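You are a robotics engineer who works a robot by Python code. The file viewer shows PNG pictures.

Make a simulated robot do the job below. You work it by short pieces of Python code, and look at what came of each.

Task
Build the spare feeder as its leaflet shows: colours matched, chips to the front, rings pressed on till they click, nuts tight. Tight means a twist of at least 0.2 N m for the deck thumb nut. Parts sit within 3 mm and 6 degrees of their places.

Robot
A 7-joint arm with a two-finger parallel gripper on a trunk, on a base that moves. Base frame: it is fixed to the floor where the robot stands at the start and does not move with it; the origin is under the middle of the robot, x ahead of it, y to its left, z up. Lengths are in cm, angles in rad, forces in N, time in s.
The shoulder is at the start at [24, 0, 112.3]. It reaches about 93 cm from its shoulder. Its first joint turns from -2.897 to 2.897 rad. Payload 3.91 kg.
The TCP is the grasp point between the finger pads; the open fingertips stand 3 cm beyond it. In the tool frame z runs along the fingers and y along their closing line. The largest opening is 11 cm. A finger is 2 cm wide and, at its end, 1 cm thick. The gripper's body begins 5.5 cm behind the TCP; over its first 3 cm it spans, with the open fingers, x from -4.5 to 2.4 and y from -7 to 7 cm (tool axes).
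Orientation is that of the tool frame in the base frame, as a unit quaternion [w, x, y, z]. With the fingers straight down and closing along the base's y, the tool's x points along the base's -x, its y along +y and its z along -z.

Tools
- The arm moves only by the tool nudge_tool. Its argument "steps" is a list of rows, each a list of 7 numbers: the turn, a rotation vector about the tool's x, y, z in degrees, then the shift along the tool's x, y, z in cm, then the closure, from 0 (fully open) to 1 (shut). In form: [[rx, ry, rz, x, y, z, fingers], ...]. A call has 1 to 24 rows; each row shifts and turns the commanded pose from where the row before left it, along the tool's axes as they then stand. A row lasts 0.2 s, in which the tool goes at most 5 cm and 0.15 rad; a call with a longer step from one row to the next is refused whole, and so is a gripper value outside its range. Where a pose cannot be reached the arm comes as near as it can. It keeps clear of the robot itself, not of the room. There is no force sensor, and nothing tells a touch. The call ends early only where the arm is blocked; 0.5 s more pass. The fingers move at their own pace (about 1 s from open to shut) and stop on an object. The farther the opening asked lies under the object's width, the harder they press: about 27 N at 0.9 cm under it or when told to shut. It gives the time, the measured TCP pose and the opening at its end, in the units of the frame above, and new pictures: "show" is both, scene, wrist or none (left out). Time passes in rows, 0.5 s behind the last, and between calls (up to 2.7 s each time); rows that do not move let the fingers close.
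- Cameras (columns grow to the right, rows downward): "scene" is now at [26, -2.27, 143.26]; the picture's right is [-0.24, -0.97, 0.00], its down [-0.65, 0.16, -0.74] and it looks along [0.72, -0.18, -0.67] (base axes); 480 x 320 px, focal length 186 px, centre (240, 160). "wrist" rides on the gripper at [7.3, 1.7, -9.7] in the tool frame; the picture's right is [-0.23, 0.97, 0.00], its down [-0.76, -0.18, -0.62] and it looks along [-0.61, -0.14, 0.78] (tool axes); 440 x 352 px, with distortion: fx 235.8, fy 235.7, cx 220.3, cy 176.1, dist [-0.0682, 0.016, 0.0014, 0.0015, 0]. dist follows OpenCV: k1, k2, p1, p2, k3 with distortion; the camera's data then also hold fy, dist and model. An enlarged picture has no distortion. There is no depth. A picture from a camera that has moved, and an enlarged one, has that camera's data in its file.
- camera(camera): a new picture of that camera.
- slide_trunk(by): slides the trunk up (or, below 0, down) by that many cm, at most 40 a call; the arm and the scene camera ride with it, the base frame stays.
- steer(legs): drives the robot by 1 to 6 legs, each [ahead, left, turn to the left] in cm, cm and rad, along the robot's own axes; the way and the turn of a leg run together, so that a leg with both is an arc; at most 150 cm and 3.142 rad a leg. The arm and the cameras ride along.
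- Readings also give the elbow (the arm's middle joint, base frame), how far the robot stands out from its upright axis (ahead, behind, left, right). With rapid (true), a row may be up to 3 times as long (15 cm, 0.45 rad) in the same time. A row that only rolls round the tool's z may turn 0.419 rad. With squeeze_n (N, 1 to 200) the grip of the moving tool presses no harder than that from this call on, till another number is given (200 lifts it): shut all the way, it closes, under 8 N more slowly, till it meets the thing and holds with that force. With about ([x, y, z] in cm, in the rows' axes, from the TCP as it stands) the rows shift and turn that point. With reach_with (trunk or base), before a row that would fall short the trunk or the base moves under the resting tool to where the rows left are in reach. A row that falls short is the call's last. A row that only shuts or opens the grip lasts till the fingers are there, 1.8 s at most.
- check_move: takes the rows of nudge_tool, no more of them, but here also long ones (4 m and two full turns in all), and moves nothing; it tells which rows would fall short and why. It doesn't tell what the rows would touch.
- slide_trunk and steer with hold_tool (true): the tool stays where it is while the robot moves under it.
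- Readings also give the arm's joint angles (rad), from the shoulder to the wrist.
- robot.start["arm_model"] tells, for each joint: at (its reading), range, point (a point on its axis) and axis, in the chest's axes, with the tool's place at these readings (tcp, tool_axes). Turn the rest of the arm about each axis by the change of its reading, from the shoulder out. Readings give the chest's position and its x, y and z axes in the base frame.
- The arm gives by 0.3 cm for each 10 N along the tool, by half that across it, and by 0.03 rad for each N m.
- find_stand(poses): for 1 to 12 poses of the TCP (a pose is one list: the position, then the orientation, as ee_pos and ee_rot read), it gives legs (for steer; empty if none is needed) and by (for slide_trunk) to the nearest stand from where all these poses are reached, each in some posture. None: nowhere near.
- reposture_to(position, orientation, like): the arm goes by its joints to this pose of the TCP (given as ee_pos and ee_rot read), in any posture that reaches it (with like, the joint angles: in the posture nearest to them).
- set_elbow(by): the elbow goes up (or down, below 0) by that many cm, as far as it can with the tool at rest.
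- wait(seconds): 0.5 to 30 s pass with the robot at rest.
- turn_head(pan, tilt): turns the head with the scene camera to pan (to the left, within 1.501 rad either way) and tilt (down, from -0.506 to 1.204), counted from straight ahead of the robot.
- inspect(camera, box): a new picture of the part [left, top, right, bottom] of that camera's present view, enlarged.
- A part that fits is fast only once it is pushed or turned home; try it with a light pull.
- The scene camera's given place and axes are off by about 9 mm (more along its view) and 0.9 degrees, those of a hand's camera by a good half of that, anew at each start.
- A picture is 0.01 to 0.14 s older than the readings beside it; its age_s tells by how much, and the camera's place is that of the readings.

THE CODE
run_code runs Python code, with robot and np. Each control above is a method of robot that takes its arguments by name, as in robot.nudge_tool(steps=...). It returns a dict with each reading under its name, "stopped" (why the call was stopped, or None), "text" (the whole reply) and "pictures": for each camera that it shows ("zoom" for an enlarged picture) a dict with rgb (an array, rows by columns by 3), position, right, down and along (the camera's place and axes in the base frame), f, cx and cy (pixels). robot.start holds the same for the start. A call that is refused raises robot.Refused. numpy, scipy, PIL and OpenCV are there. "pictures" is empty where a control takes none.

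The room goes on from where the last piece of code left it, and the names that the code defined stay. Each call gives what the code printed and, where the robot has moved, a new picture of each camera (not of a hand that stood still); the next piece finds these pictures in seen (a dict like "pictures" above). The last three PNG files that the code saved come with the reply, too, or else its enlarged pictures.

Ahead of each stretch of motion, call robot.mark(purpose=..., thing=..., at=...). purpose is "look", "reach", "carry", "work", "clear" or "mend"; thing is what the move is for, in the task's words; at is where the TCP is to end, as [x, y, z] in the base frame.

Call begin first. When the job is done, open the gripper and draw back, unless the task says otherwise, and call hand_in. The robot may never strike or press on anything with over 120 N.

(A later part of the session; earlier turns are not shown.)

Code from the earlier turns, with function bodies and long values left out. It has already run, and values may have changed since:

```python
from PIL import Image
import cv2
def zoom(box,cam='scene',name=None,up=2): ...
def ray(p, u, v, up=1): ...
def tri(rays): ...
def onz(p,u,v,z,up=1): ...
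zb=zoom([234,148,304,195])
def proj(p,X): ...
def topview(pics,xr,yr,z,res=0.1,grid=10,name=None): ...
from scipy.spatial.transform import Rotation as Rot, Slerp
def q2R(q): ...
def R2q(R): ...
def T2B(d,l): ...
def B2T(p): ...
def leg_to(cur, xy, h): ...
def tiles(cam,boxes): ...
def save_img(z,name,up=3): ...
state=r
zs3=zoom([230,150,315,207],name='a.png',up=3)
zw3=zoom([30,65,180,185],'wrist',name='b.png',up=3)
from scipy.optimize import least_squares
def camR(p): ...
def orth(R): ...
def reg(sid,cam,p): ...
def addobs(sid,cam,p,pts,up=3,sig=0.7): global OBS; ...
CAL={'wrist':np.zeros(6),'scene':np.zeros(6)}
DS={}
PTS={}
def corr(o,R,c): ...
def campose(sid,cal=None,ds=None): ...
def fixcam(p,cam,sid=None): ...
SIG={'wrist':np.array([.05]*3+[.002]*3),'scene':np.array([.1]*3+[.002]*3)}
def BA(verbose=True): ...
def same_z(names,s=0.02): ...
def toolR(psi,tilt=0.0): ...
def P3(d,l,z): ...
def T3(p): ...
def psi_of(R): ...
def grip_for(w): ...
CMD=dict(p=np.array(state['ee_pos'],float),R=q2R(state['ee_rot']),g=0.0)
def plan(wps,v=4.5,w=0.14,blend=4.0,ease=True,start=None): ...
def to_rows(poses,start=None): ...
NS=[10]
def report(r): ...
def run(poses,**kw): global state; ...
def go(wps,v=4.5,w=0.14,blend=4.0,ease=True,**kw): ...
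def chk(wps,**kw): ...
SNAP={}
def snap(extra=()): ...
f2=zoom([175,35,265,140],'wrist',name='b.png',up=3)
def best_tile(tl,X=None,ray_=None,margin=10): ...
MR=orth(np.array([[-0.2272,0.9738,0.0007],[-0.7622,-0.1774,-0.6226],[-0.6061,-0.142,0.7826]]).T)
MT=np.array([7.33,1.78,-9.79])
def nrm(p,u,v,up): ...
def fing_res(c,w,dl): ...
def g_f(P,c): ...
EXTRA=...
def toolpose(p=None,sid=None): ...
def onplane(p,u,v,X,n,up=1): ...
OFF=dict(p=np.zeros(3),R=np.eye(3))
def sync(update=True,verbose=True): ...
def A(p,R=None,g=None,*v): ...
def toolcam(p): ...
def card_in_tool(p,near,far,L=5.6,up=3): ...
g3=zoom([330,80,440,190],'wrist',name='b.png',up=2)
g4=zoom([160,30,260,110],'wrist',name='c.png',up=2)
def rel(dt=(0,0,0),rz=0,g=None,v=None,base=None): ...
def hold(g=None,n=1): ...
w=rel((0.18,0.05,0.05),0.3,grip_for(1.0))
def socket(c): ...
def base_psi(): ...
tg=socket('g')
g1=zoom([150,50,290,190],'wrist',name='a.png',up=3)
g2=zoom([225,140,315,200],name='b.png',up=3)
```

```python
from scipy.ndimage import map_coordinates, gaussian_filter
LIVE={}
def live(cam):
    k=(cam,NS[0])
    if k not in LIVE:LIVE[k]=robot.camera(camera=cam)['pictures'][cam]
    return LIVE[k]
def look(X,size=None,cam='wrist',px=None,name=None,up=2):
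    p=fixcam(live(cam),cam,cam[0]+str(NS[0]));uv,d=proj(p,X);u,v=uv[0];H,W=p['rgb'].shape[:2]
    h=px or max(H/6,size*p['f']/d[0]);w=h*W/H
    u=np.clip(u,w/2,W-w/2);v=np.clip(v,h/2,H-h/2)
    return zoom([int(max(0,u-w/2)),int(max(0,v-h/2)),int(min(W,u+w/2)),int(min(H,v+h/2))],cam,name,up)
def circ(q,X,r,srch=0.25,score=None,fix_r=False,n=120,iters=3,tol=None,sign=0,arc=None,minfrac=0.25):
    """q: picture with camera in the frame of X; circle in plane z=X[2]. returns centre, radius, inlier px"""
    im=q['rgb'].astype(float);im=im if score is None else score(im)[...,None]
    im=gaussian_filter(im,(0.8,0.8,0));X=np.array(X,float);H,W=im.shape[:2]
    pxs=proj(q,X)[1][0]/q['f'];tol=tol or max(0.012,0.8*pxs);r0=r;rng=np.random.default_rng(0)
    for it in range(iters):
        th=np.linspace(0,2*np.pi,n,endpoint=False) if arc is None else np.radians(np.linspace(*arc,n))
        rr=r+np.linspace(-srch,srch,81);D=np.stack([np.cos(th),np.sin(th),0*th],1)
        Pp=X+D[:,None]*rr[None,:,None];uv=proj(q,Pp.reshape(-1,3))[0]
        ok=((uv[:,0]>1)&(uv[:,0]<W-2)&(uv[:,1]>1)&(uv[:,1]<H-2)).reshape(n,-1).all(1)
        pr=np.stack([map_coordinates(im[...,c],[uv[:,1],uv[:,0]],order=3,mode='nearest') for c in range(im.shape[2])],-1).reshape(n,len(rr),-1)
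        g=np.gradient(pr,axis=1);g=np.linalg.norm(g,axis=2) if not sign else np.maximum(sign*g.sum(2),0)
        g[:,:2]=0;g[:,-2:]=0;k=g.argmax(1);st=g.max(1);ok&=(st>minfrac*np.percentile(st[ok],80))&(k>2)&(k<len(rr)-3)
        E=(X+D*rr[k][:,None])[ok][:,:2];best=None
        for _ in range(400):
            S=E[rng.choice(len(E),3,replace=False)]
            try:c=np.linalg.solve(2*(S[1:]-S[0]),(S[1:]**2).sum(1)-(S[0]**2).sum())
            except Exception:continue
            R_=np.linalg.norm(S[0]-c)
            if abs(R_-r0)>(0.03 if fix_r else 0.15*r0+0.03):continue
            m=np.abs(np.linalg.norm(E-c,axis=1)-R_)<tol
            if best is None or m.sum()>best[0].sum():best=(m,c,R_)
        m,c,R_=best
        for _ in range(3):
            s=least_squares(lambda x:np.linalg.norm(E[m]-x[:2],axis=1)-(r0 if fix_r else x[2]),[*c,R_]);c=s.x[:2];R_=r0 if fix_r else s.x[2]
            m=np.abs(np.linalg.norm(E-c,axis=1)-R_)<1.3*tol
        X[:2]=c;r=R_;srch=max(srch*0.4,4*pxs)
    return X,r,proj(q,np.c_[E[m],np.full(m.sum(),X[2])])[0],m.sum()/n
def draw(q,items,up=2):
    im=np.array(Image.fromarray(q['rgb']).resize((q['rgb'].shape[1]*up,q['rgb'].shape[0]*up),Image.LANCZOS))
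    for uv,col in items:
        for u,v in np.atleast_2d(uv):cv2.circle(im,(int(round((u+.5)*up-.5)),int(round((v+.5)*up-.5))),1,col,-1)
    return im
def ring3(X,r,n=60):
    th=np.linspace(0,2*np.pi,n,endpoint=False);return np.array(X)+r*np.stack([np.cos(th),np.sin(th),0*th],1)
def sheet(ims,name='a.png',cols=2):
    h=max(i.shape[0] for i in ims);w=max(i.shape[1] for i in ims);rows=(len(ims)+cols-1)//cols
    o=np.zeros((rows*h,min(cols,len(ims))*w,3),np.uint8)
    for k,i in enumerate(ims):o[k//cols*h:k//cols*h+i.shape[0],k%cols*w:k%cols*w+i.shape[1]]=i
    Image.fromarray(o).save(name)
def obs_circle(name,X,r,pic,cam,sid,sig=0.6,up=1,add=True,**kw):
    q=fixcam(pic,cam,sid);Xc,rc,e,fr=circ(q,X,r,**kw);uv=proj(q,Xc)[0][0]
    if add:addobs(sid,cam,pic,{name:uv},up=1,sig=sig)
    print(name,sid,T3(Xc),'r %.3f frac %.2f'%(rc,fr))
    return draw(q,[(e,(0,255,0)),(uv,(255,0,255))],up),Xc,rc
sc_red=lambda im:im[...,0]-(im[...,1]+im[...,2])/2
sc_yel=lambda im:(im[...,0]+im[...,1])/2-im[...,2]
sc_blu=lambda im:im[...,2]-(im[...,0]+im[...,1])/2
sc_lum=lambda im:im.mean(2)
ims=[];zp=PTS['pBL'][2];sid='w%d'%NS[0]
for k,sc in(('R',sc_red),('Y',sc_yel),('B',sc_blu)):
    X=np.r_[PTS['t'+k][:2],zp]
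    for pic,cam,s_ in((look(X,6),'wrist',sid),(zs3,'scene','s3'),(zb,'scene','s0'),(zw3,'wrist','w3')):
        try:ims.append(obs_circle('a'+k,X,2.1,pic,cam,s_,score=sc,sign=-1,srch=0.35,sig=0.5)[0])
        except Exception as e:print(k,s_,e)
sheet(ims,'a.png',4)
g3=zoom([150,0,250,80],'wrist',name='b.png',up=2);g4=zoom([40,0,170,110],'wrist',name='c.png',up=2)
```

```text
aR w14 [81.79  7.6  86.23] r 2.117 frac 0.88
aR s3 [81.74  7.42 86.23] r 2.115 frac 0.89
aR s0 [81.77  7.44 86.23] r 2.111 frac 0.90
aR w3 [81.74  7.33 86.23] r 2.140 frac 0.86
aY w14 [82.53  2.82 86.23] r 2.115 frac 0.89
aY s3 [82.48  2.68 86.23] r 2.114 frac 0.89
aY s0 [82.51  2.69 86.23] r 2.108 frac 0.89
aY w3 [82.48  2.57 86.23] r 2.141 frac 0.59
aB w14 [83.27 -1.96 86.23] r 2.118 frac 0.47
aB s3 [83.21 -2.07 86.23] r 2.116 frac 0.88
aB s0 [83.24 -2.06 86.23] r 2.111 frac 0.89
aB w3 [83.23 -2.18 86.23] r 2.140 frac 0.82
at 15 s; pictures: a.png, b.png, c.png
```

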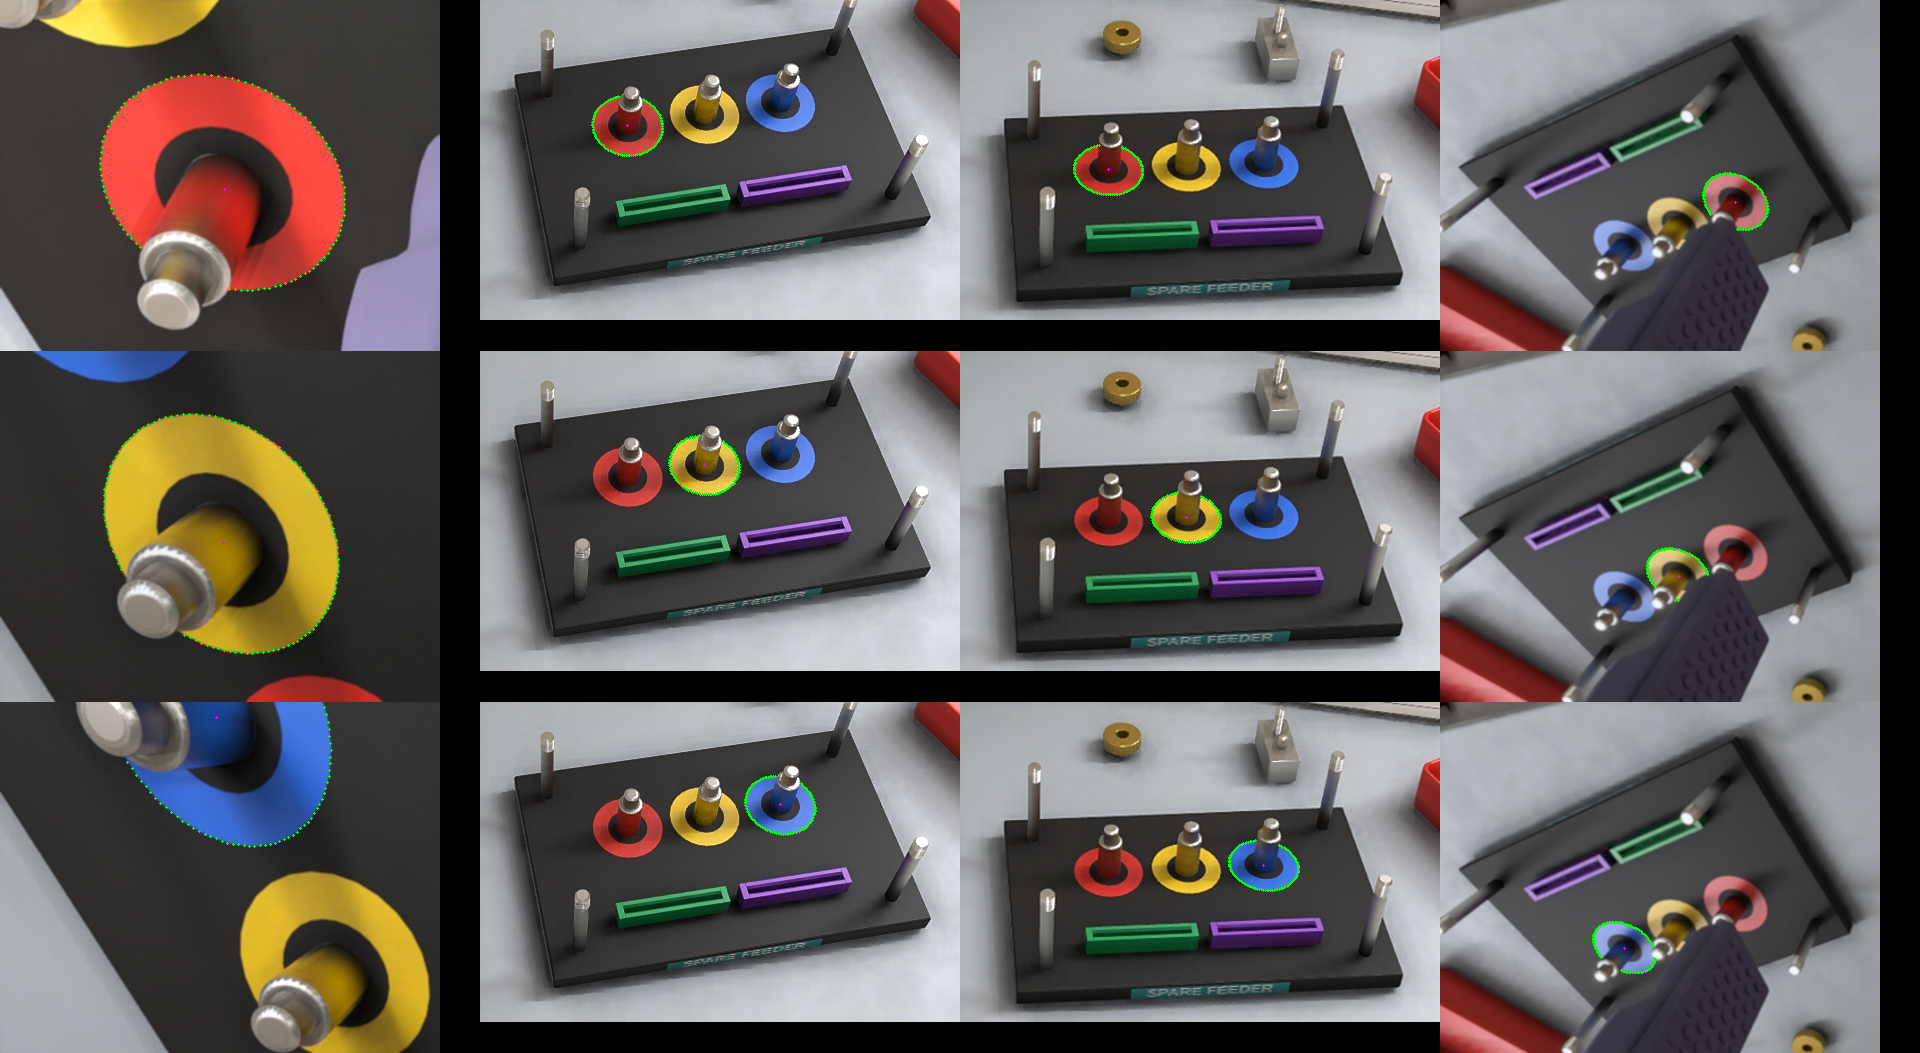

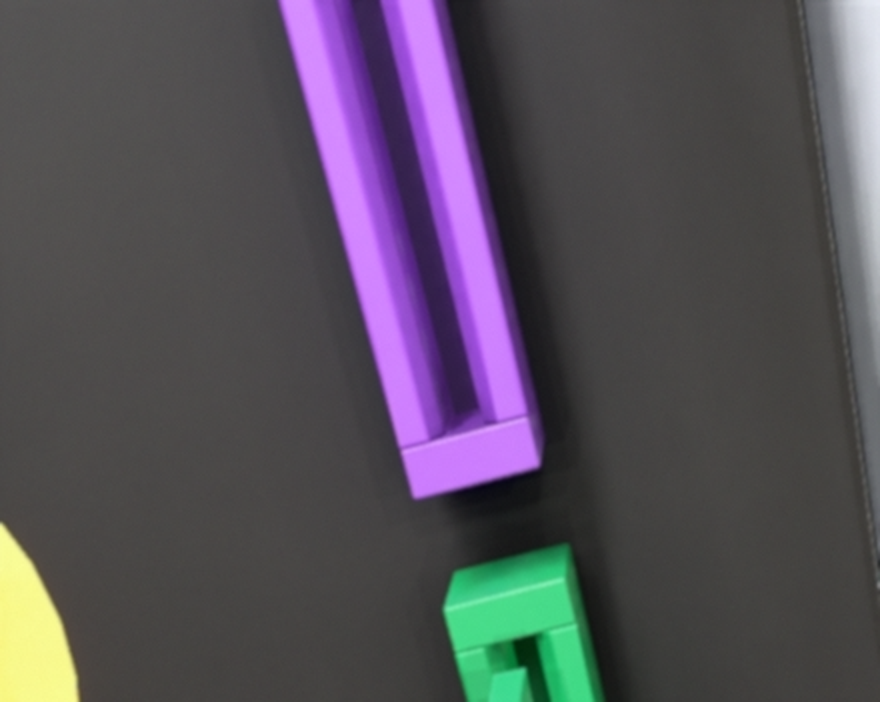

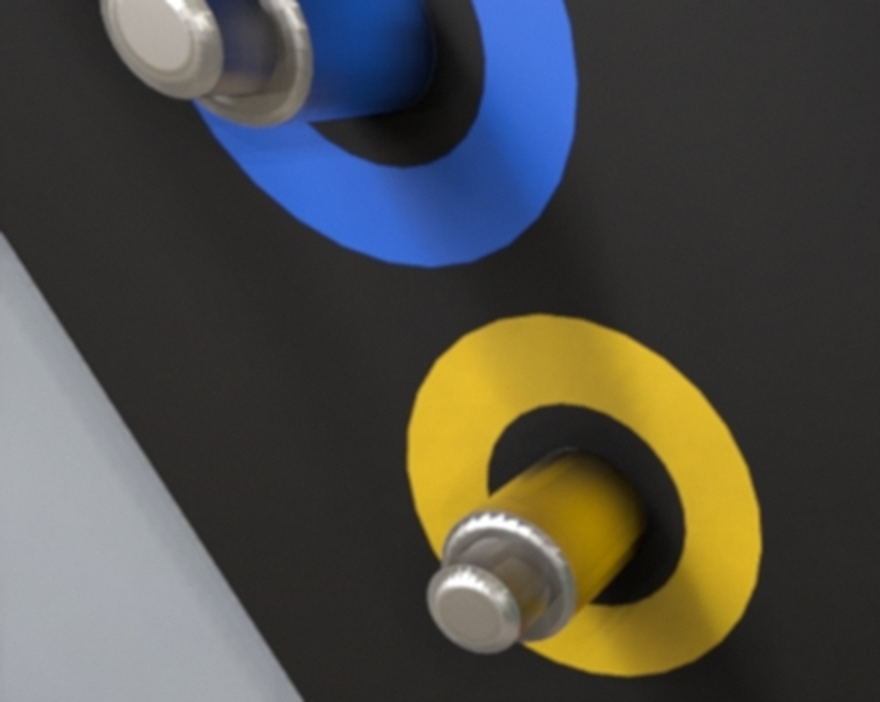

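```python
addobs('w14','wrist',g3,dict(vBL=(415,498),vFL=(540,467),gBR=(444,609),gFR=(567,575)),up=2)
addobs('w14','wrist',g4,dict(tY=(467,612),tB=(150,25)),up=2)
addobs('w14','wrist',g1,dict(tR=(72,833),pFL=(1008,921)))
def same_xy(a,b,s=0.01):
    return lambda P,c:(P[a][:2]-P[b][:2])/s
EXTRA+=[same_xy('a'+k,'t'+k) for k in 'RYB']+[same_z(['aR','aY','aB','pBL'],0.02)]
BA()
print({k:np.r_[v[:3],np.degrees(v[3:])] for k,v in DS.items()})
for n_ in PTS:
    if n_[0] in 'agvst' or n_[:2]in('pB','pF'):print(n_,T3(PTS[n_]))
p,R=toolpose(g1,'w14');print('tool',T3(p),psi_of(R),np.degrees(T3(R[:,2])[:2]))
q=toolcam(g1)
print('top',onz(q,545,368,1.55,3));
for z in(4.3,4.55,4.8,5,5.55):print('bottom',onz(q,569,208,z,3))
tg=socket('g');print('socket in tool',R.T@(tg-p),base_psi())
print('slot end',onz(q,572,181,(R.T@(tg-p))[2],3),onz(q,548,186,(R.T@(tg-p))[2],3),onz(q,596,176,(R.T@(tg-p))[2],3))
print('line',onz(q,527,372,1.55,3),onz(q,562,365,1.55,3),onz(q,598,675,1.55,3),onz(q,630,640,1.55,3))
```

```text
rms 0.54 n 149
wrist [0.13 0.41 0.57] [-0.15 -0.18 -0.56] +- [0.03 0.03 0.02] [0.1  0.09 0.07]
scene [-0.25 -0.96  1.98] [0.14 0.1  0.78] +- [0.15 0.16 0.12] [0.14 0.12 0.1 ]
{'s0': array([-0.  , -0.04,  0.02,  0.01,  0.01,  0.02]), 's3': array([-0.  , -0.01,  0.03,  0.01, -0.  , -0.  ]), 'w3': array([ 0.01,  0.01,  0.03,  0.06,  0.04, -0.03]), 'w0': array([ 0.01,  0.04, -0.03, -0.09, -0.03,  0.04]), 'w11': array([-0.03,  0.08, -0.06, -0.08,  0.05,  0.  ]), 's11': array([ 0.  ,  0.02, -0.02, -0.02, -0.01,  0.01]), 'w12': array([ 0.05, -0.09,  0.05,  0.05, -0.02, -0.11]), 'w14': array([ 0.04, -0.04,  0.01,  0.06, -0.01,  0.04])}
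gBL [75.92  8.56 87.58]
gBR [76.93  2.28 87.58]
gFL [74.97  8.42 87.59]
gFR [75.94  2.11 87.6 ]
pBL [85.52 14.27 86.34]
pBR [88.87 -7.3  86.32]
pFL [71.92 12.12 86.29]
pFR [75.31 -9.42 86.31]
sBL [84.1  12.27 92.44]
sBR [86.86 -5.81 92.44]
sFL [73.87 10.66 92.44]
sFR [76.71 -7.47 92.44]
tB [83.16 -2.02 90.04]
tR [81.68  7.45 90.04]
tY [82.42  2.72 90.04]
vBL [77.04  1.48 87.58]
vBR [78.05 -4.82 87.58]
vFL [76.07  1.34 87.59]
vFR [77.09 -4.98 87.59]
sp1 [76.38 44.91 89.6 ]
sp2 [77.11 49.45 89.6 ]
aB [83.16 -2.01 86.36]
aR [81.68  7.45 86.37]
aY [82.42  2.72 86.37]
tool [75.94  5.3  94.06] 98.4660596733367 [-0.37 -0.32]
top [ 2.88 -0.    1.55]
bottom [3.11 0.07 4.3 ]
bottom [3.04 0.04 4.55]
bottom [2.98 0.01 4.8 ]
bottom [ 2.93 -0.02  5.  ]
bottom [ 2.79 -0.08  5.55]
socket in tool [-0.07 -0.05  6.48] 98.83883702315343
slot end [ 2.77 -0.11  6.48] [ 2.77 -0.33  6.48] [2.76 0.11 6.48]
line [ 2.88 -0.13  1.55] [2.87 0.11 1.55] [ 0.6  -0.22  1.55] [0.83 0.07 1.55]
at 15 s; pictures: none, as the robot has not moved
```

```python
def edge_line(p,a,b,hw=5,n=30,sign=0,score=None):
    """fit an image line near a-b (px in p); returns two end points"""
    im=p['rgb'].astype(float);im=im if score is None else score(im)[...,None];im=gaussian_filter(im,(0.7,0.7,0))
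    a=np.array(a,float);b=np.array(b,float);t=(b-a)/np.linalg.norm(b-a);nn=np.array([-t[1],t[0]]);s=np.linspace(-hw,hw,int(hw*10)+1);ts=np.linspace(0,1,n)
    P=a+(b-a)*ts[:,None,None]+nn*s[None,:,None]
    pr=np.stack([map_coordinates(im[...,c],[P[...,1],P[...,0]],order=3,mode='nearest') for c in range(im.shape[2])],-1)
    g=np.gradient(pr,axis=1);g=np.linalg.norm(g,axis=2) if not sign else sign*g.sum(2);o=s[g.argmax(1)]
    f=least_squares(lambda x:x[0]+x[1]*ts-o,[np.median(o),0],loss='cauchy',f_scale=0.4)
    return a+nn*f.x[0],b+nn*(f.x[0]+f.x[1]),np.median(np.abs(f.fun))
h1=zoom([180,62,254,121],'wrist',name='a.png',up=3);h2=zoom([180,95,254,154],'wrist',name='b.png',up=3)
def px(q,X):return proj(q,X)[0][0]
q=toolcam(h2)
for y in(-0.13,0.11):
    a,b,e=edge_line(h2,px(q,[2.6,y-0.005,1.55]),px(q,[1.1,y-0.04,1.55]),hw=4)
    a,b=onz(q,*a,1.55),onz(q,*b,1.55);print(a,b,np.degrees(np.arctan2(*(a-b)[1::-1])),e)
h3=look(P3(76,7,88.5),6,'scene',name='c.png',up=3)
```

```text
[ 2.6  -0.13  1.55] [ 1.1  -0.17  1.55] 1.4378330268816355 0.17741921120135284
[2.6  0.12 1.55] [1.1  0.07 1.55] 1.6422706835825722 0.08571294677795976
at 15 s; pictures: a.png, b.png, c.png
```

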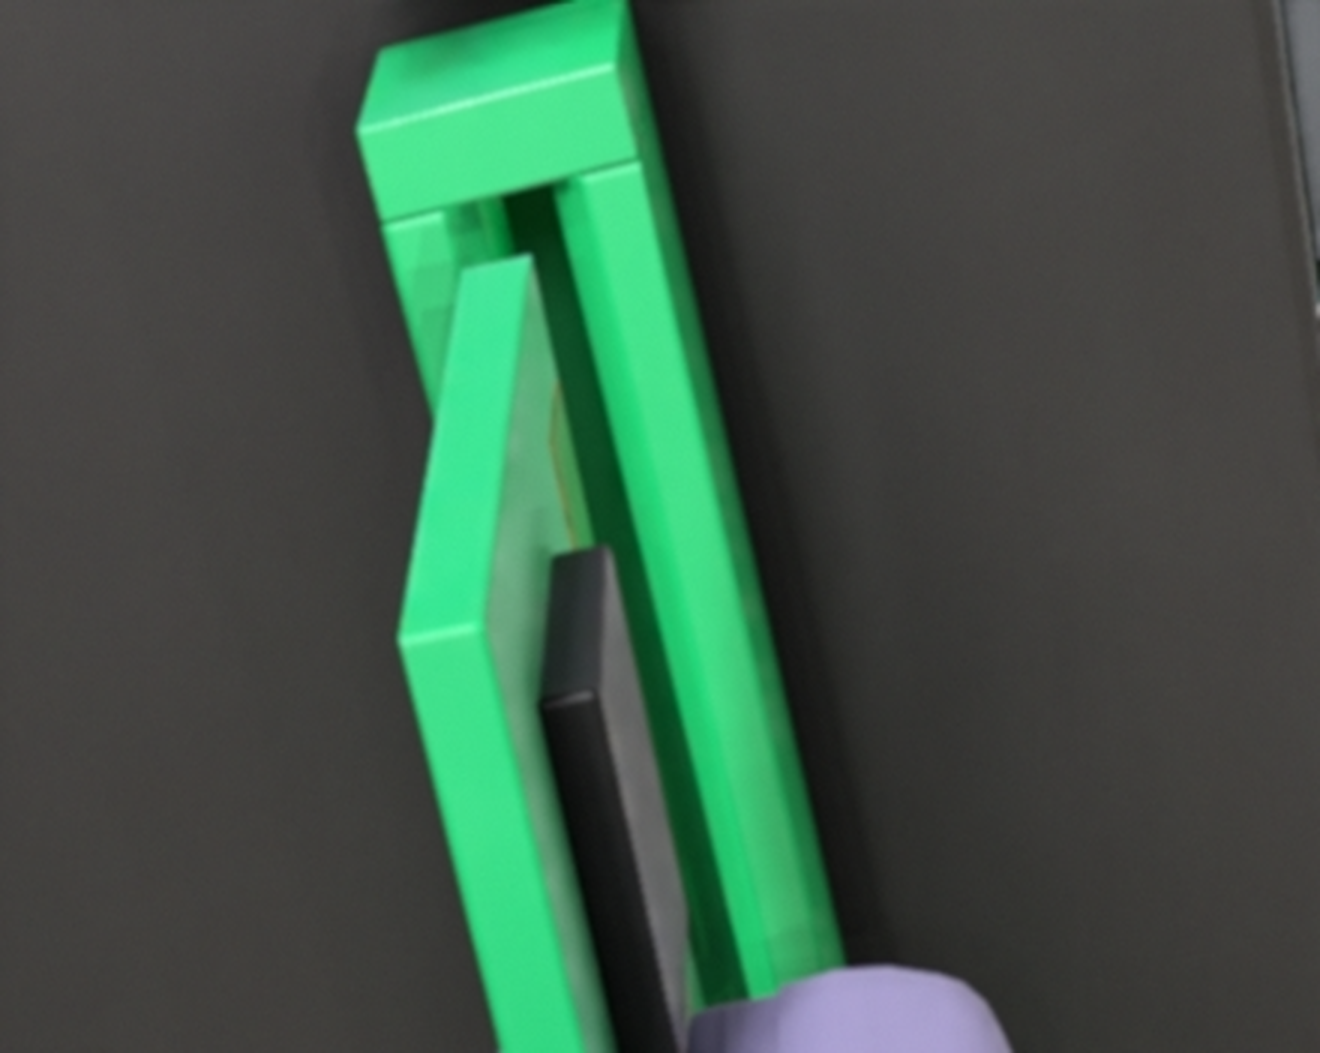

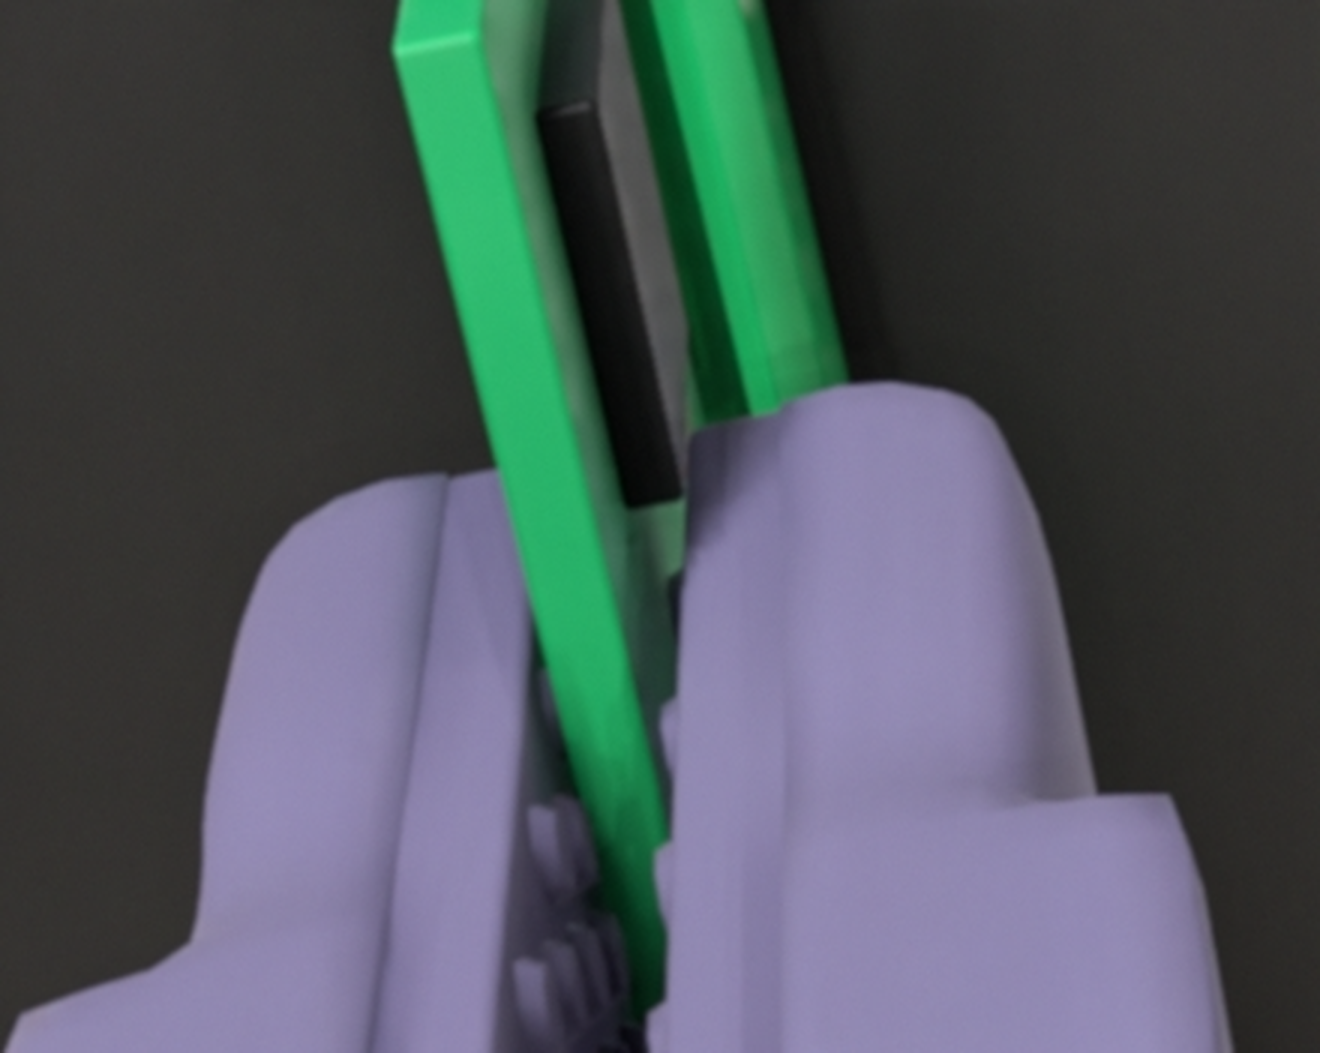

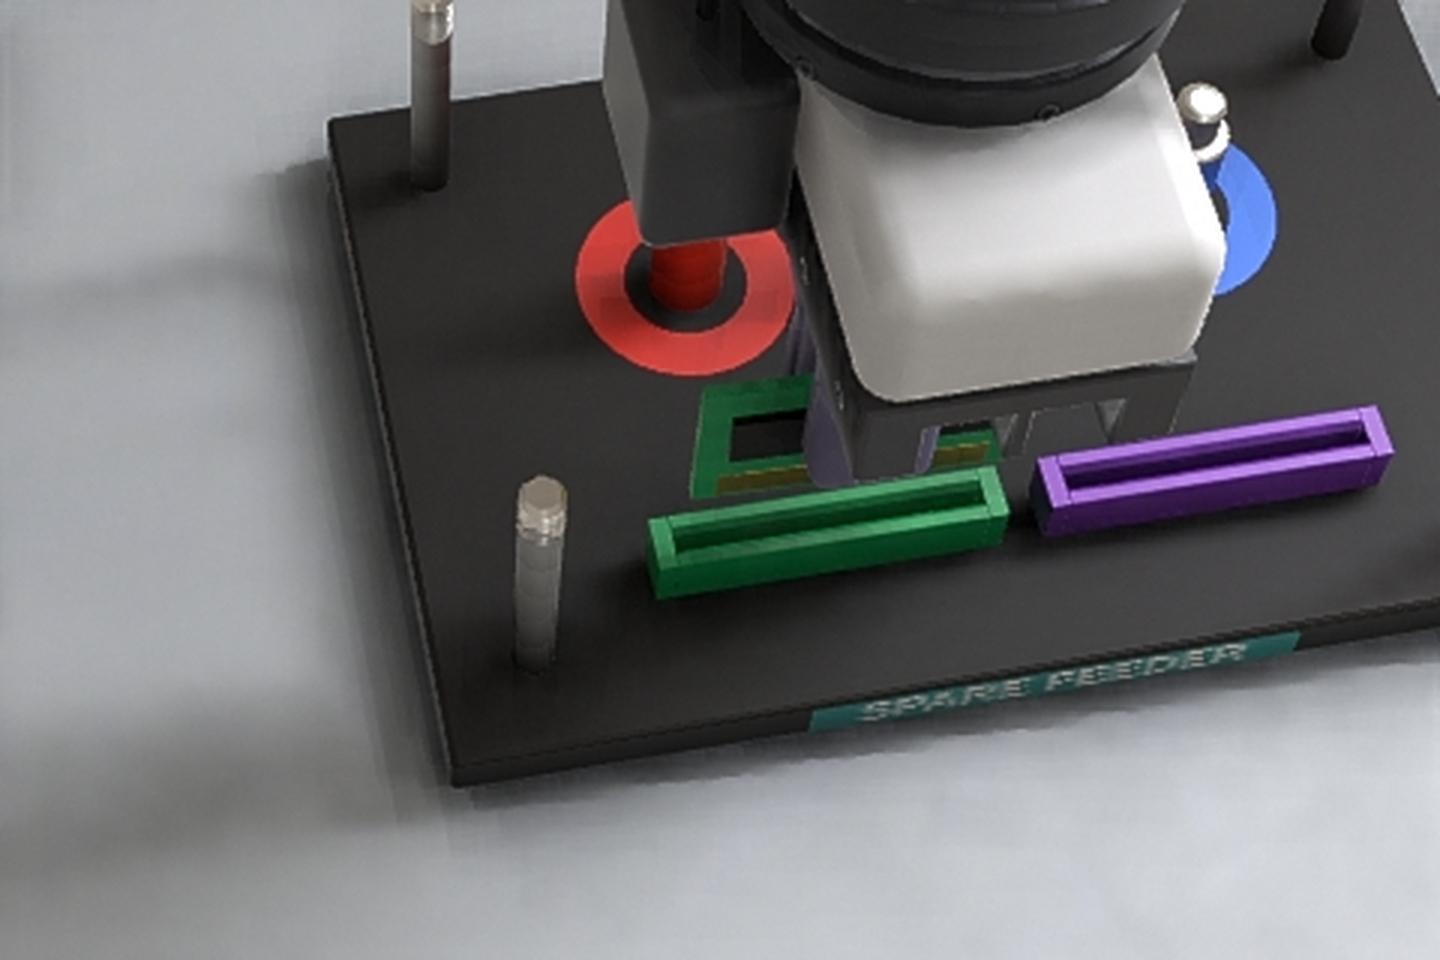

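```python
q=toolcam(h1)
top=onz(q,441,632,1.55,3);print(top,onz(q,399,639,1.55,3),onz(q,482,625,1.55,3))
for z in(4.9,5.05,5.2):print('bottom',onz(q,496,261,z,3),np.linalg.norm(onz(q,462,268,z,3)-onz(q,531,254,z,3)))
zr=(R.T@(tg-p))[2]
print('slot',onz(q,383,223,zr,3),onz(q,641,160,zr,3),onz(q,358,128,zr,3),onz(q,616,64,zr,3),onz(q,444,210,zr,3),onz(q,581,176,zr,3))
addobs('s14','scene',h3,dict(gBL=(648,520),gBR=(995,466),gFR=(1008,513),gFL=(659,569),vBL=(1035,458),vBR=(1374,405),vFR=(1393,451),vFL=(1051,506),sFL=(543,494),tB=(1204,101),pBL=(328,121),pFL=(452,768)))
BA(False)
qs=fixcam(h3,'scene','s14');p,R=toolpose(h1,'w14')
for uv in[(691,498),(703,386),(1001,457)]:print(R.T@(onplane(qs,*uv,p+R@[0,0.02,0],R[:,1],3)-p))
def place_target(feat,featR,Xw,Rw,p,R):
    """command pose that puts the tool-frame feature (point, rotation) on world pose; p,R is the present true pose"""
    Rt=Rw@featR.T;pt=Xw-Rt@feat
    dR=Rt@R.T
    return CMD['p']+(pt-p),dR@CMD['R']
cf=np.array([0.08,-0.11,5.1]);cR=Rot.from_rotvec([0,0,np.radians(1.5)]).as_matrix()
tg=socket('g');pc,Rc=place_target(cf,cR,tg+[0,0,0.2],toolR(base_psi()),p,R)
print(T3(pc-CMD['p']))
go([(pc,Rc,None)],v=0.7)
sync()
h1=zoom([180,62,254,121],'wrist',name='a.png',up=3);h3=look(P3(76,7,88.5),6,'scene',name='c.png',up=3)
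```

```text
[2.89 0.   1.55] [ 2.89 -0.12  1.55] [2.88 0.12 1.55]
bottom [ 2.95 -0.    4.9 ] 0.24114973769593817
bottom [ 2.91 -0.02  5.05] 0.24364387790515543
bottom [ 2.87 -0.04  5.2 ] 0.24613801811437333
slot [ 2.77 -0.58  6.48] [2.77 0.42 6.48] [ 3.11 -0.58  6.48] [3.11 0.41 6.48] [ 2.76 -0.34  6.48] [2.77 0.19 6.48]
[-2.68  0.02  4.83]
[-2.71  0.02  0.99]
[2.9  0.02 5.06]
[-0.12  0.1  -1.17]
t 15.6 tcp [75.96  5.39 92.87] psi 100.47 err [ 0.29 -0.01 -0.  ] [-0.11  0.07  0.21] open 0.3 q [-0.97  1.8   1.62  2.43  1.46  1.37 -0.06] elbow [ 68.    39.78 120.69] chest z 112.51 
cam-tcp [75.85  5.31 93.07] psi 100.38 zaxis(deg) [0.12 0.29] | minus cmd [ 0.19 -0.1   0.2 ] [-0.03  0.25 -0.3 ]
at 16 s; pictures: scene, wrist, a.png, c.png
```

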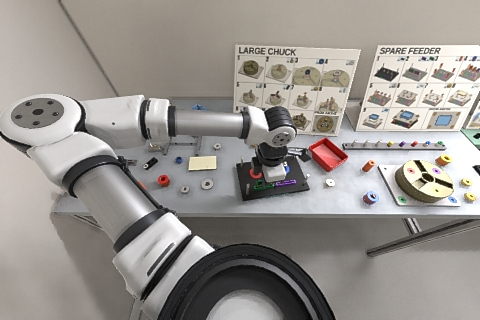

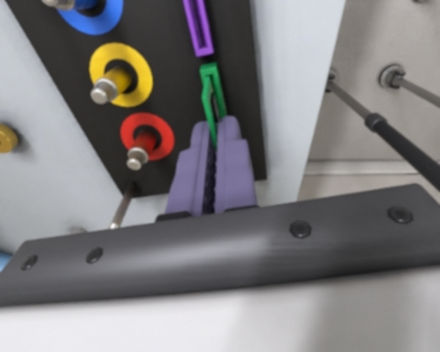

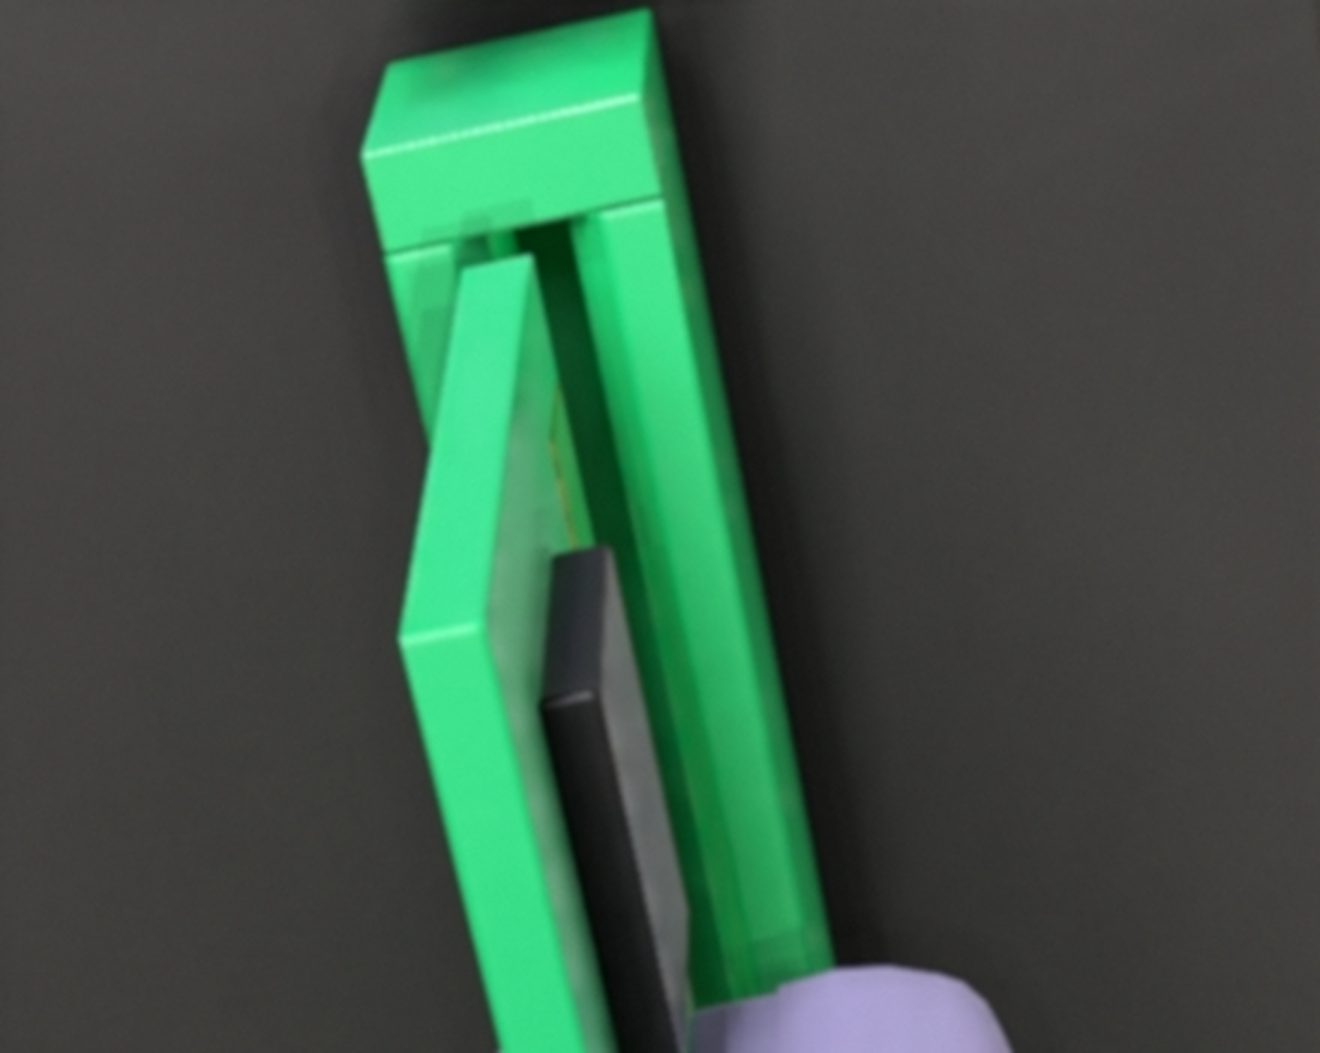

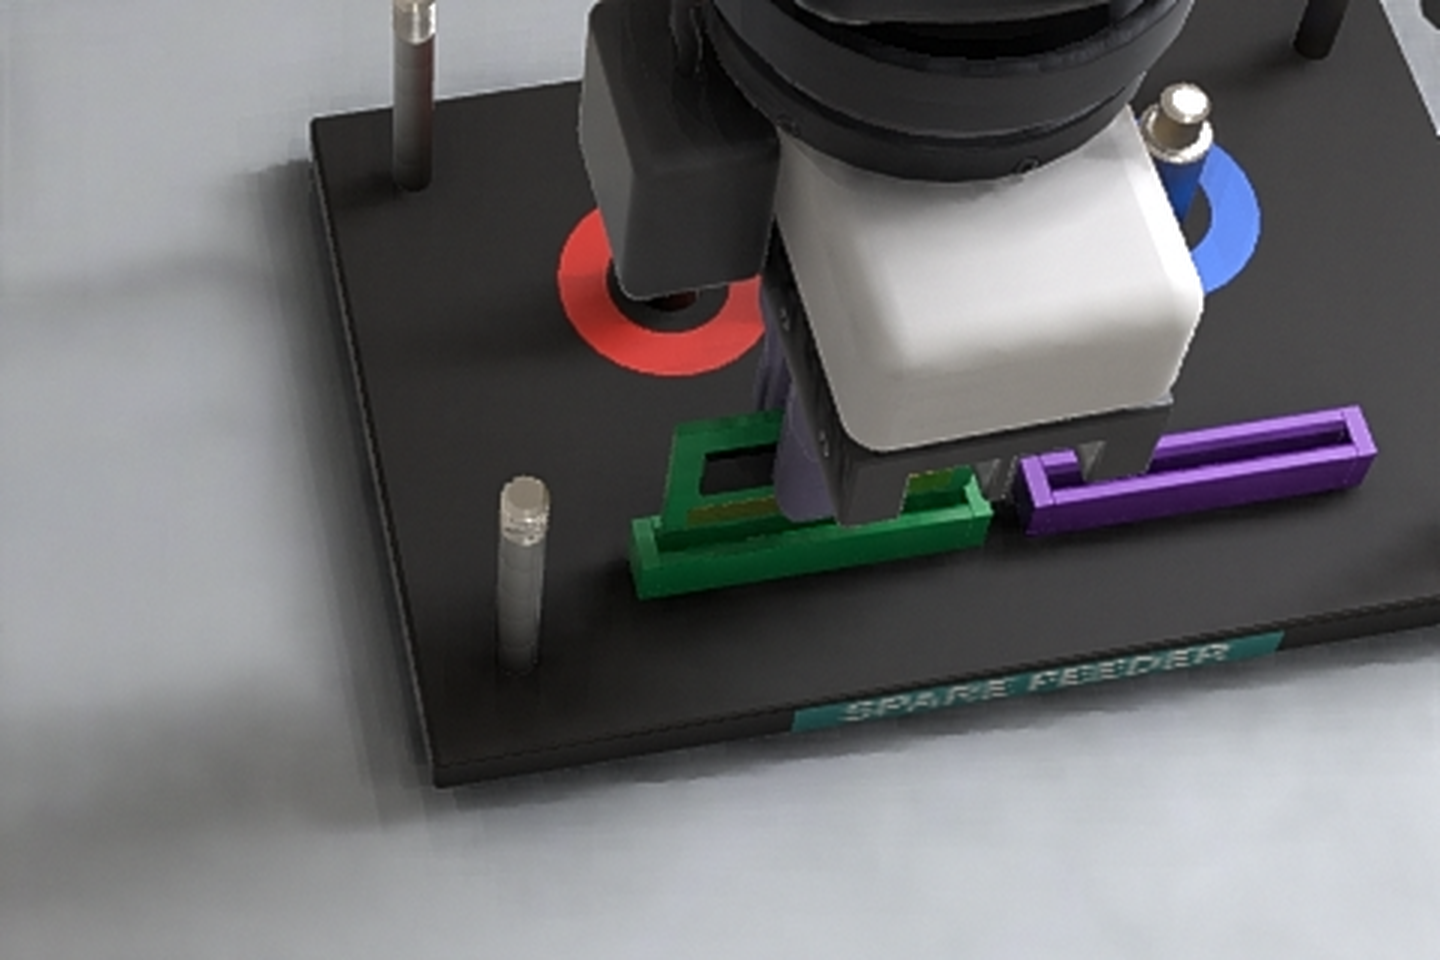

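```python
def c_circle(X,r,score=None,sign=0,n=90,w=1.0):
    th=np.linspace(0,2*np.pi,n,endpoint=False);D=np.stack([np.cos(th),np.sin(th),0*th],1)
    return dict(P=np.array(X)+r*D,N=D,T=np.stack([-np.sin(th),np.cos(th),0*th],1),score=score,sign=sign,w=w)
def c_line(a,b,out=None,score=None,sign=0,step=0.2,trim=0.1,w=1.0):
    a=np.array(a,float);b=np.array(b,float);L=np.linalg.norm(b-a);t=(b-a)/L;s=np.arange(trim,L-trim,step)
    N=np.cross(t,[0,0,1]) if out is None else np.array(out,float)
    return dict(P=a+t*s[:,None],T=np.tile(t,(len(s),1)),N=np.tile(N,(len(s),1)),score=score,sign=sign,w=w)
def wtiles():
    sid='w%d'%NS[0]
    if sid not in SNAP:snap()
    return SNAP[sid]['tiles']
_IM={}
def scored(t,score):
    k=(id(t['rgb']),id(score))
    if k not in _IM:
        if len(_IM)>150:_IM.clear()
        im=t['rgb'].astype(np.float32);im=im if score is None else score(im)[...,None]
        _IM[k]=(t['rgb'],gaussian_filter(im,(0.9,0.9,0)))
    return _IM[k][1]
def gripper_mask(t,uv,opening,held=None):
    """True where the hand hides the pixel"""
    q=toolcam(t);m=np.zeros(len(uv),bool);h=opening/2
    boxes=[[(-1.15,1.15),(s*(h-0.05),s*(h+1.15)),(0.5,3.1)] for s in(1,-1)]+[[(-1.15,1.15),(s*(h-0.05),s*(h+1.8)),(-5,1.2)] for s in(1,-1)]+[[(-4.5,3.0),(-7.3,7.3),(-6,-3.2)]]+(held or [])
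    for b in boxes[:4]+boxes[5:]:
        C=np.array([[x,y,z] for x in b[0] for y in b[1] for z in b[2]]);hull=cv2.convexHull(proj(q,C)[0].astype(np.float32))
        m|=np.array([cv2.pointPolygonTest(hull,(float(u),float(v)),False)>=0 for u,v in uv],bool) if len(uv) else m
    x=(uv[:,0]-t['cx'])/t['f'];y=(uv[:,1]-t['cy'])/t['f']
    return m|(y>0.135-0.145*x)
def find_edges(curves,tl,o,R,hw,cam='wrist',held=None,opening=None,ming=2.0):
    """o,R camera pose in the curves' frame. returns P, image normals, measured normalised points"""
    out=[]
    for ci,c in enumerate(curves):
        Xc=(c['P']-o)@R;front=Xc[:,2]>1;m=Xc[:,:2]/Xc[:,2:]
        pj=lambda P:(lambda X:X[:,:2]/X[:,2:])((P-o)@R)
        t2=pj(c['P']+1e-3*c['T'])-m;n2=np.stack([-t2[:,1],t2[:,0]],1);n2/=np.linalg.norm(n2,axis=1,keepdims=True)+1e-12
        n2*=np.sign(((pj(c['P']+1e-3*c['N'])-m)*n2).sum(1))[:,None]
        mg=np.array([np.minimum.reduce([m[:,0]*t['f']+t['cx'],m[:,1]*t['f']+t['cy'],t['rgb'].shape[1]-m[:,0]*t['f']-t['cx'],t['rgb'].shape[0]-m[:,1]*t['f']-t['cy']])/t['f'] for t in tl])
        bt=mg.argmax(0);ok=front&(mg.max(0)>hw*1.1+0.002)
        for k in set(bt[ok]):
            t=tl[k];idx=np.where(ok&(bt==k))[0];uv=m[idx]*t['f']+[t['cx'],t['cy']]
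            if cam=='wrist':
                vis=~gripper_mask(t,uv,state['opening'] if opening is None else opening,held);idx=idx[vis];uv=uv[vis]
            if not len(idx):continue
            s=np.linspace(-hw,hw,max(21,int(hw*t['f']*5)|1))*t['f'];Q=uv[:,None]+n2[idx][:,None]*s[None,:,None];im=scored(t,c['score'])
            pr=np.stack([map_coordinates(im[...,j],[Q[...,1],Q[...,0]],order=1,mode='nearest') for j in range(im.shape[2])],-1)
            g=np.gradient(gaussian_filter(pr,(0,0.5/(s[1]-s[0]),0),mode='nearest'),s,axis=1);g=np.linalg.norm(g,axis=2) if not c['sign'] else c['sign']*g.sum(2)
            j=g.argmax(1);good=(j>1)&(j<len(s)-2)&(g.max(1)>ming)
            for i,jj,gg,gd in zip(idx,j,g,good):
                if gd:
                    dd=0.5*(gg[jj-1]-gg[jj+1])/(gg[jj-1]-2*gg[jj]+gg[jj+1]-1e-9)
                    out.append((*c['P'][i],*n2[i],*(m[i]+n2[i]*(s[jj]+dd*(s[1]-s[0]))/t['f']),c['w'],ci))
    return np.array(out).reshape(-1,9)
def overlay(tl,E,o,R,name,extra=None,box=(-0.95,-0.76,0.95,0.25),f=700):
    W=int((box[2]-box[0])*f);H=int((box[3]-box[1])*f);out=np.zeros((H,W,3),np.uint8);bm=np.full((H,W),-1.)
    gx,gy=np.meshgrid(np.arange(W)/f+box[0],np.arange(H)/f+box[1])
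    for t in tl:
        u=(gx*t['f']+t['cx']).astype(np.float32);v=(gy*t['f']+t['cy']).astype(np.float32);h,w=t['rgb'].shape[:2]
        mg=np.minimum.reduce([u,v,w-1-u,h-1-v]);k=(mg>bm)&(mg>=0);out[k]=cv2.remap(np.ascontiguousarray(t['rgb']),u,v,cv2.INTER_LINEAR)[k];bm[k]=mg[k]
    def dot(m,col):
        for x,y in m:cv2.circle(out,(int(round((x-box[0])*f)),int(round((y-box[1])*f))),1,col,-1)
    if len(E):
        X=(E[:,:3]-o)@R;e=np.abs(((X[:,:2]/X[:,2:]-E[:,5:7])*E[:,3:5]).sum(1));dot(E[e<0.0015,5:7],(0,255,0));dot(E[e>=0.0015,5:7],(255,0,0))
    if extra is not None:
        X=(extra-o)@R;dot(X[:,:2]/X[:,2:],(255,0,255))
    Image.fromarray(out).save(name)
def loc(curves,held=None,name=None,hws=(0.02,0.008,0.004),tl=None,sigp=0.12,sigr=0.0025,extra=None,init=None):
    tl=tl or wtiles();q=fixcam(tl[0],'wrist');o0,R0=(q['position'],camR(q)) if init is None else init;x=np.zeros(6);sg=np.array([sigp]*3+[sigr]*3)
    for hw in hws:
        o,R=corr(o0,R0,x);E=find_edges(curves,tl,o,R,hw,held=held)
        def f(x):
            o,R=corr(o0,R0,x);X=(E[:,:3]-o)@R;e=((X[:,:2]/X[:,2:]-E[:,5:7])*E[:,3:5]).sum(1);c=max(hw/6,0.0007)
            e=np.sign(e)*c*np.sqrt(np.log1p((e/c)**2))
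            return np.r_[e*E[:,7]/0.003,x/sg]
        s=least_squares(f,x,x_scale=sg);x=s.x
    o,R=corr(o0,R0,x);X=(E[:,:3]-o)@R;e=((X[:,:2]/X[:,2:]-E[:,5:7])*E[:,3:5]).sum(1)
    if name:overlay(tl,E,o,R,name,extra)
    om,Rm=corr(MT,MR,CAL['wrist']);Rt=R@Rm.T;pt=o-Rt@om
    print('loc: tcp',T3(pt),'psi %.2f'%psi_of(Rt),'z',np.degrees(T3(Rt[:,2])[:2]),'| -cmd',T3(pt-CMD['p']),np.degrees(T3(Rot.from_matrix(Rt@CMD['R'].T).as_rotvec())),'| n',len(E),'inl',int((np.abs(e)<0.0015).sum()),'med %.4f'%np.median(np.abs(e)),'dx',x[:3],np.degrees(x[3:]))
    return pt,Rt
sc_grn=lambda im:im[...,1]-(im[...,0]+im[...,2])/2
sc_pur=lambda im:(im[...,0]+im[...,2])/2-im[...,1]
def base_curves():
    C=[c_circle(PTS['a'+k],2.112,sc,-1) for k,sc in(('R',sc_red),('Y',sc_yel),('B',sc_blu))]
    return C
p,R=loc(base_curves(),name='a.png')
q=toolcam(h1);zr=(R.T@(tg-p))[2];print('socket',R.T@(tg-p))
print('slot',onz(q,385,254,zr,3),onz(q,663,196,zr,3),onz(q,362,155,zr,3),onz(q,640,96,zr,3))
```

```text
loc: tcp [75.86  5.37 93.04] psi 100.40 z [0.16 0.28] | -cmd [ 0.2  -0.04  0.17] [-0.05  0.2  -0.28] | n 200 inl 172 med 0.0006 dx [-0.    0.04  0.06] [ 0.02 -0.02 -0.05]
socket [ 0.06 -0.05  5.45]
slot [ 2.91 -0.45  5.45] [2.89 0.55 5.45] [ 3.25 -0.44  5.45] [3.22 0.55 5.45]
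at 16 s; pictures: a.png
```

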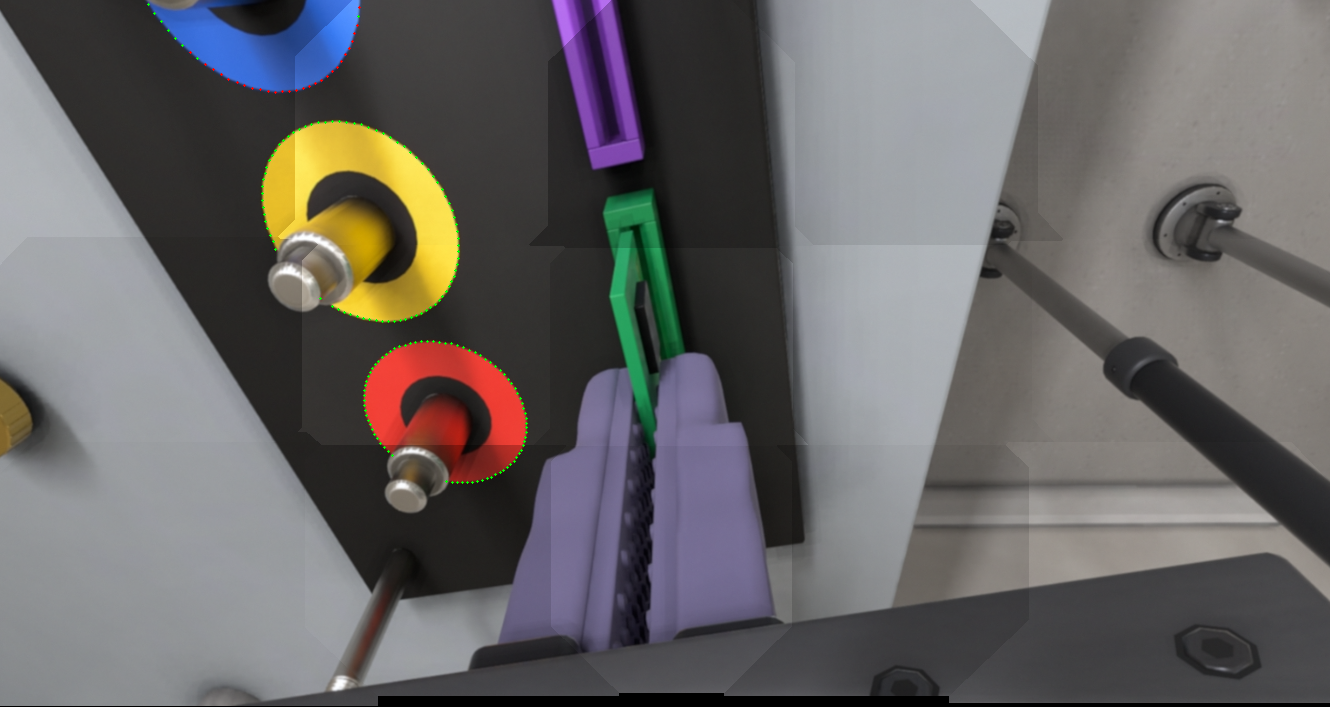

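```python
robot.mark(purpose='work',thing='green card',at=list(tg+[0,0,4.0]))
p0=CMD['p']+CMD['R']@np.array([-0.02,0.07,0])
run([(p0+[0,0,-0.1],CMD['R'],1),(p0+[0,0,-0.3],CMD['R'],1),(p0+[0,0,-0.55],CMD['R'],1),(p0+[0,0,-0.8],CMD['R'],1)])
p,R=loc(base_curves())
h1=zoom([180,62,254,121],'wrist',name='a.png',up=2)
```

```text
t 16.7 tcp [75.83  5.49 92.27] psi 100.55 err [0.24 0.08 0.2 ] [0.14 0.12 0.12] open 0.3 q [-0.97  1.8   1.64  2.44  1.49  1.36 -0.07] elbow [ 68.17  39.73 120.17] chest z 112.51 
loc: tcp [75.69  5.44 92.33] psi 100.57 z [0.64 0.27] | -cmd [0.1  0.03 0.26] [-0.06 -0.28 -0.11] | n 199 inl 172 med 0.0005 dx [-0.04  0.05 -0.04] [-0.01 -0.07 -0.03]
at 17 s; pictures: scene, wrist, a.png
```

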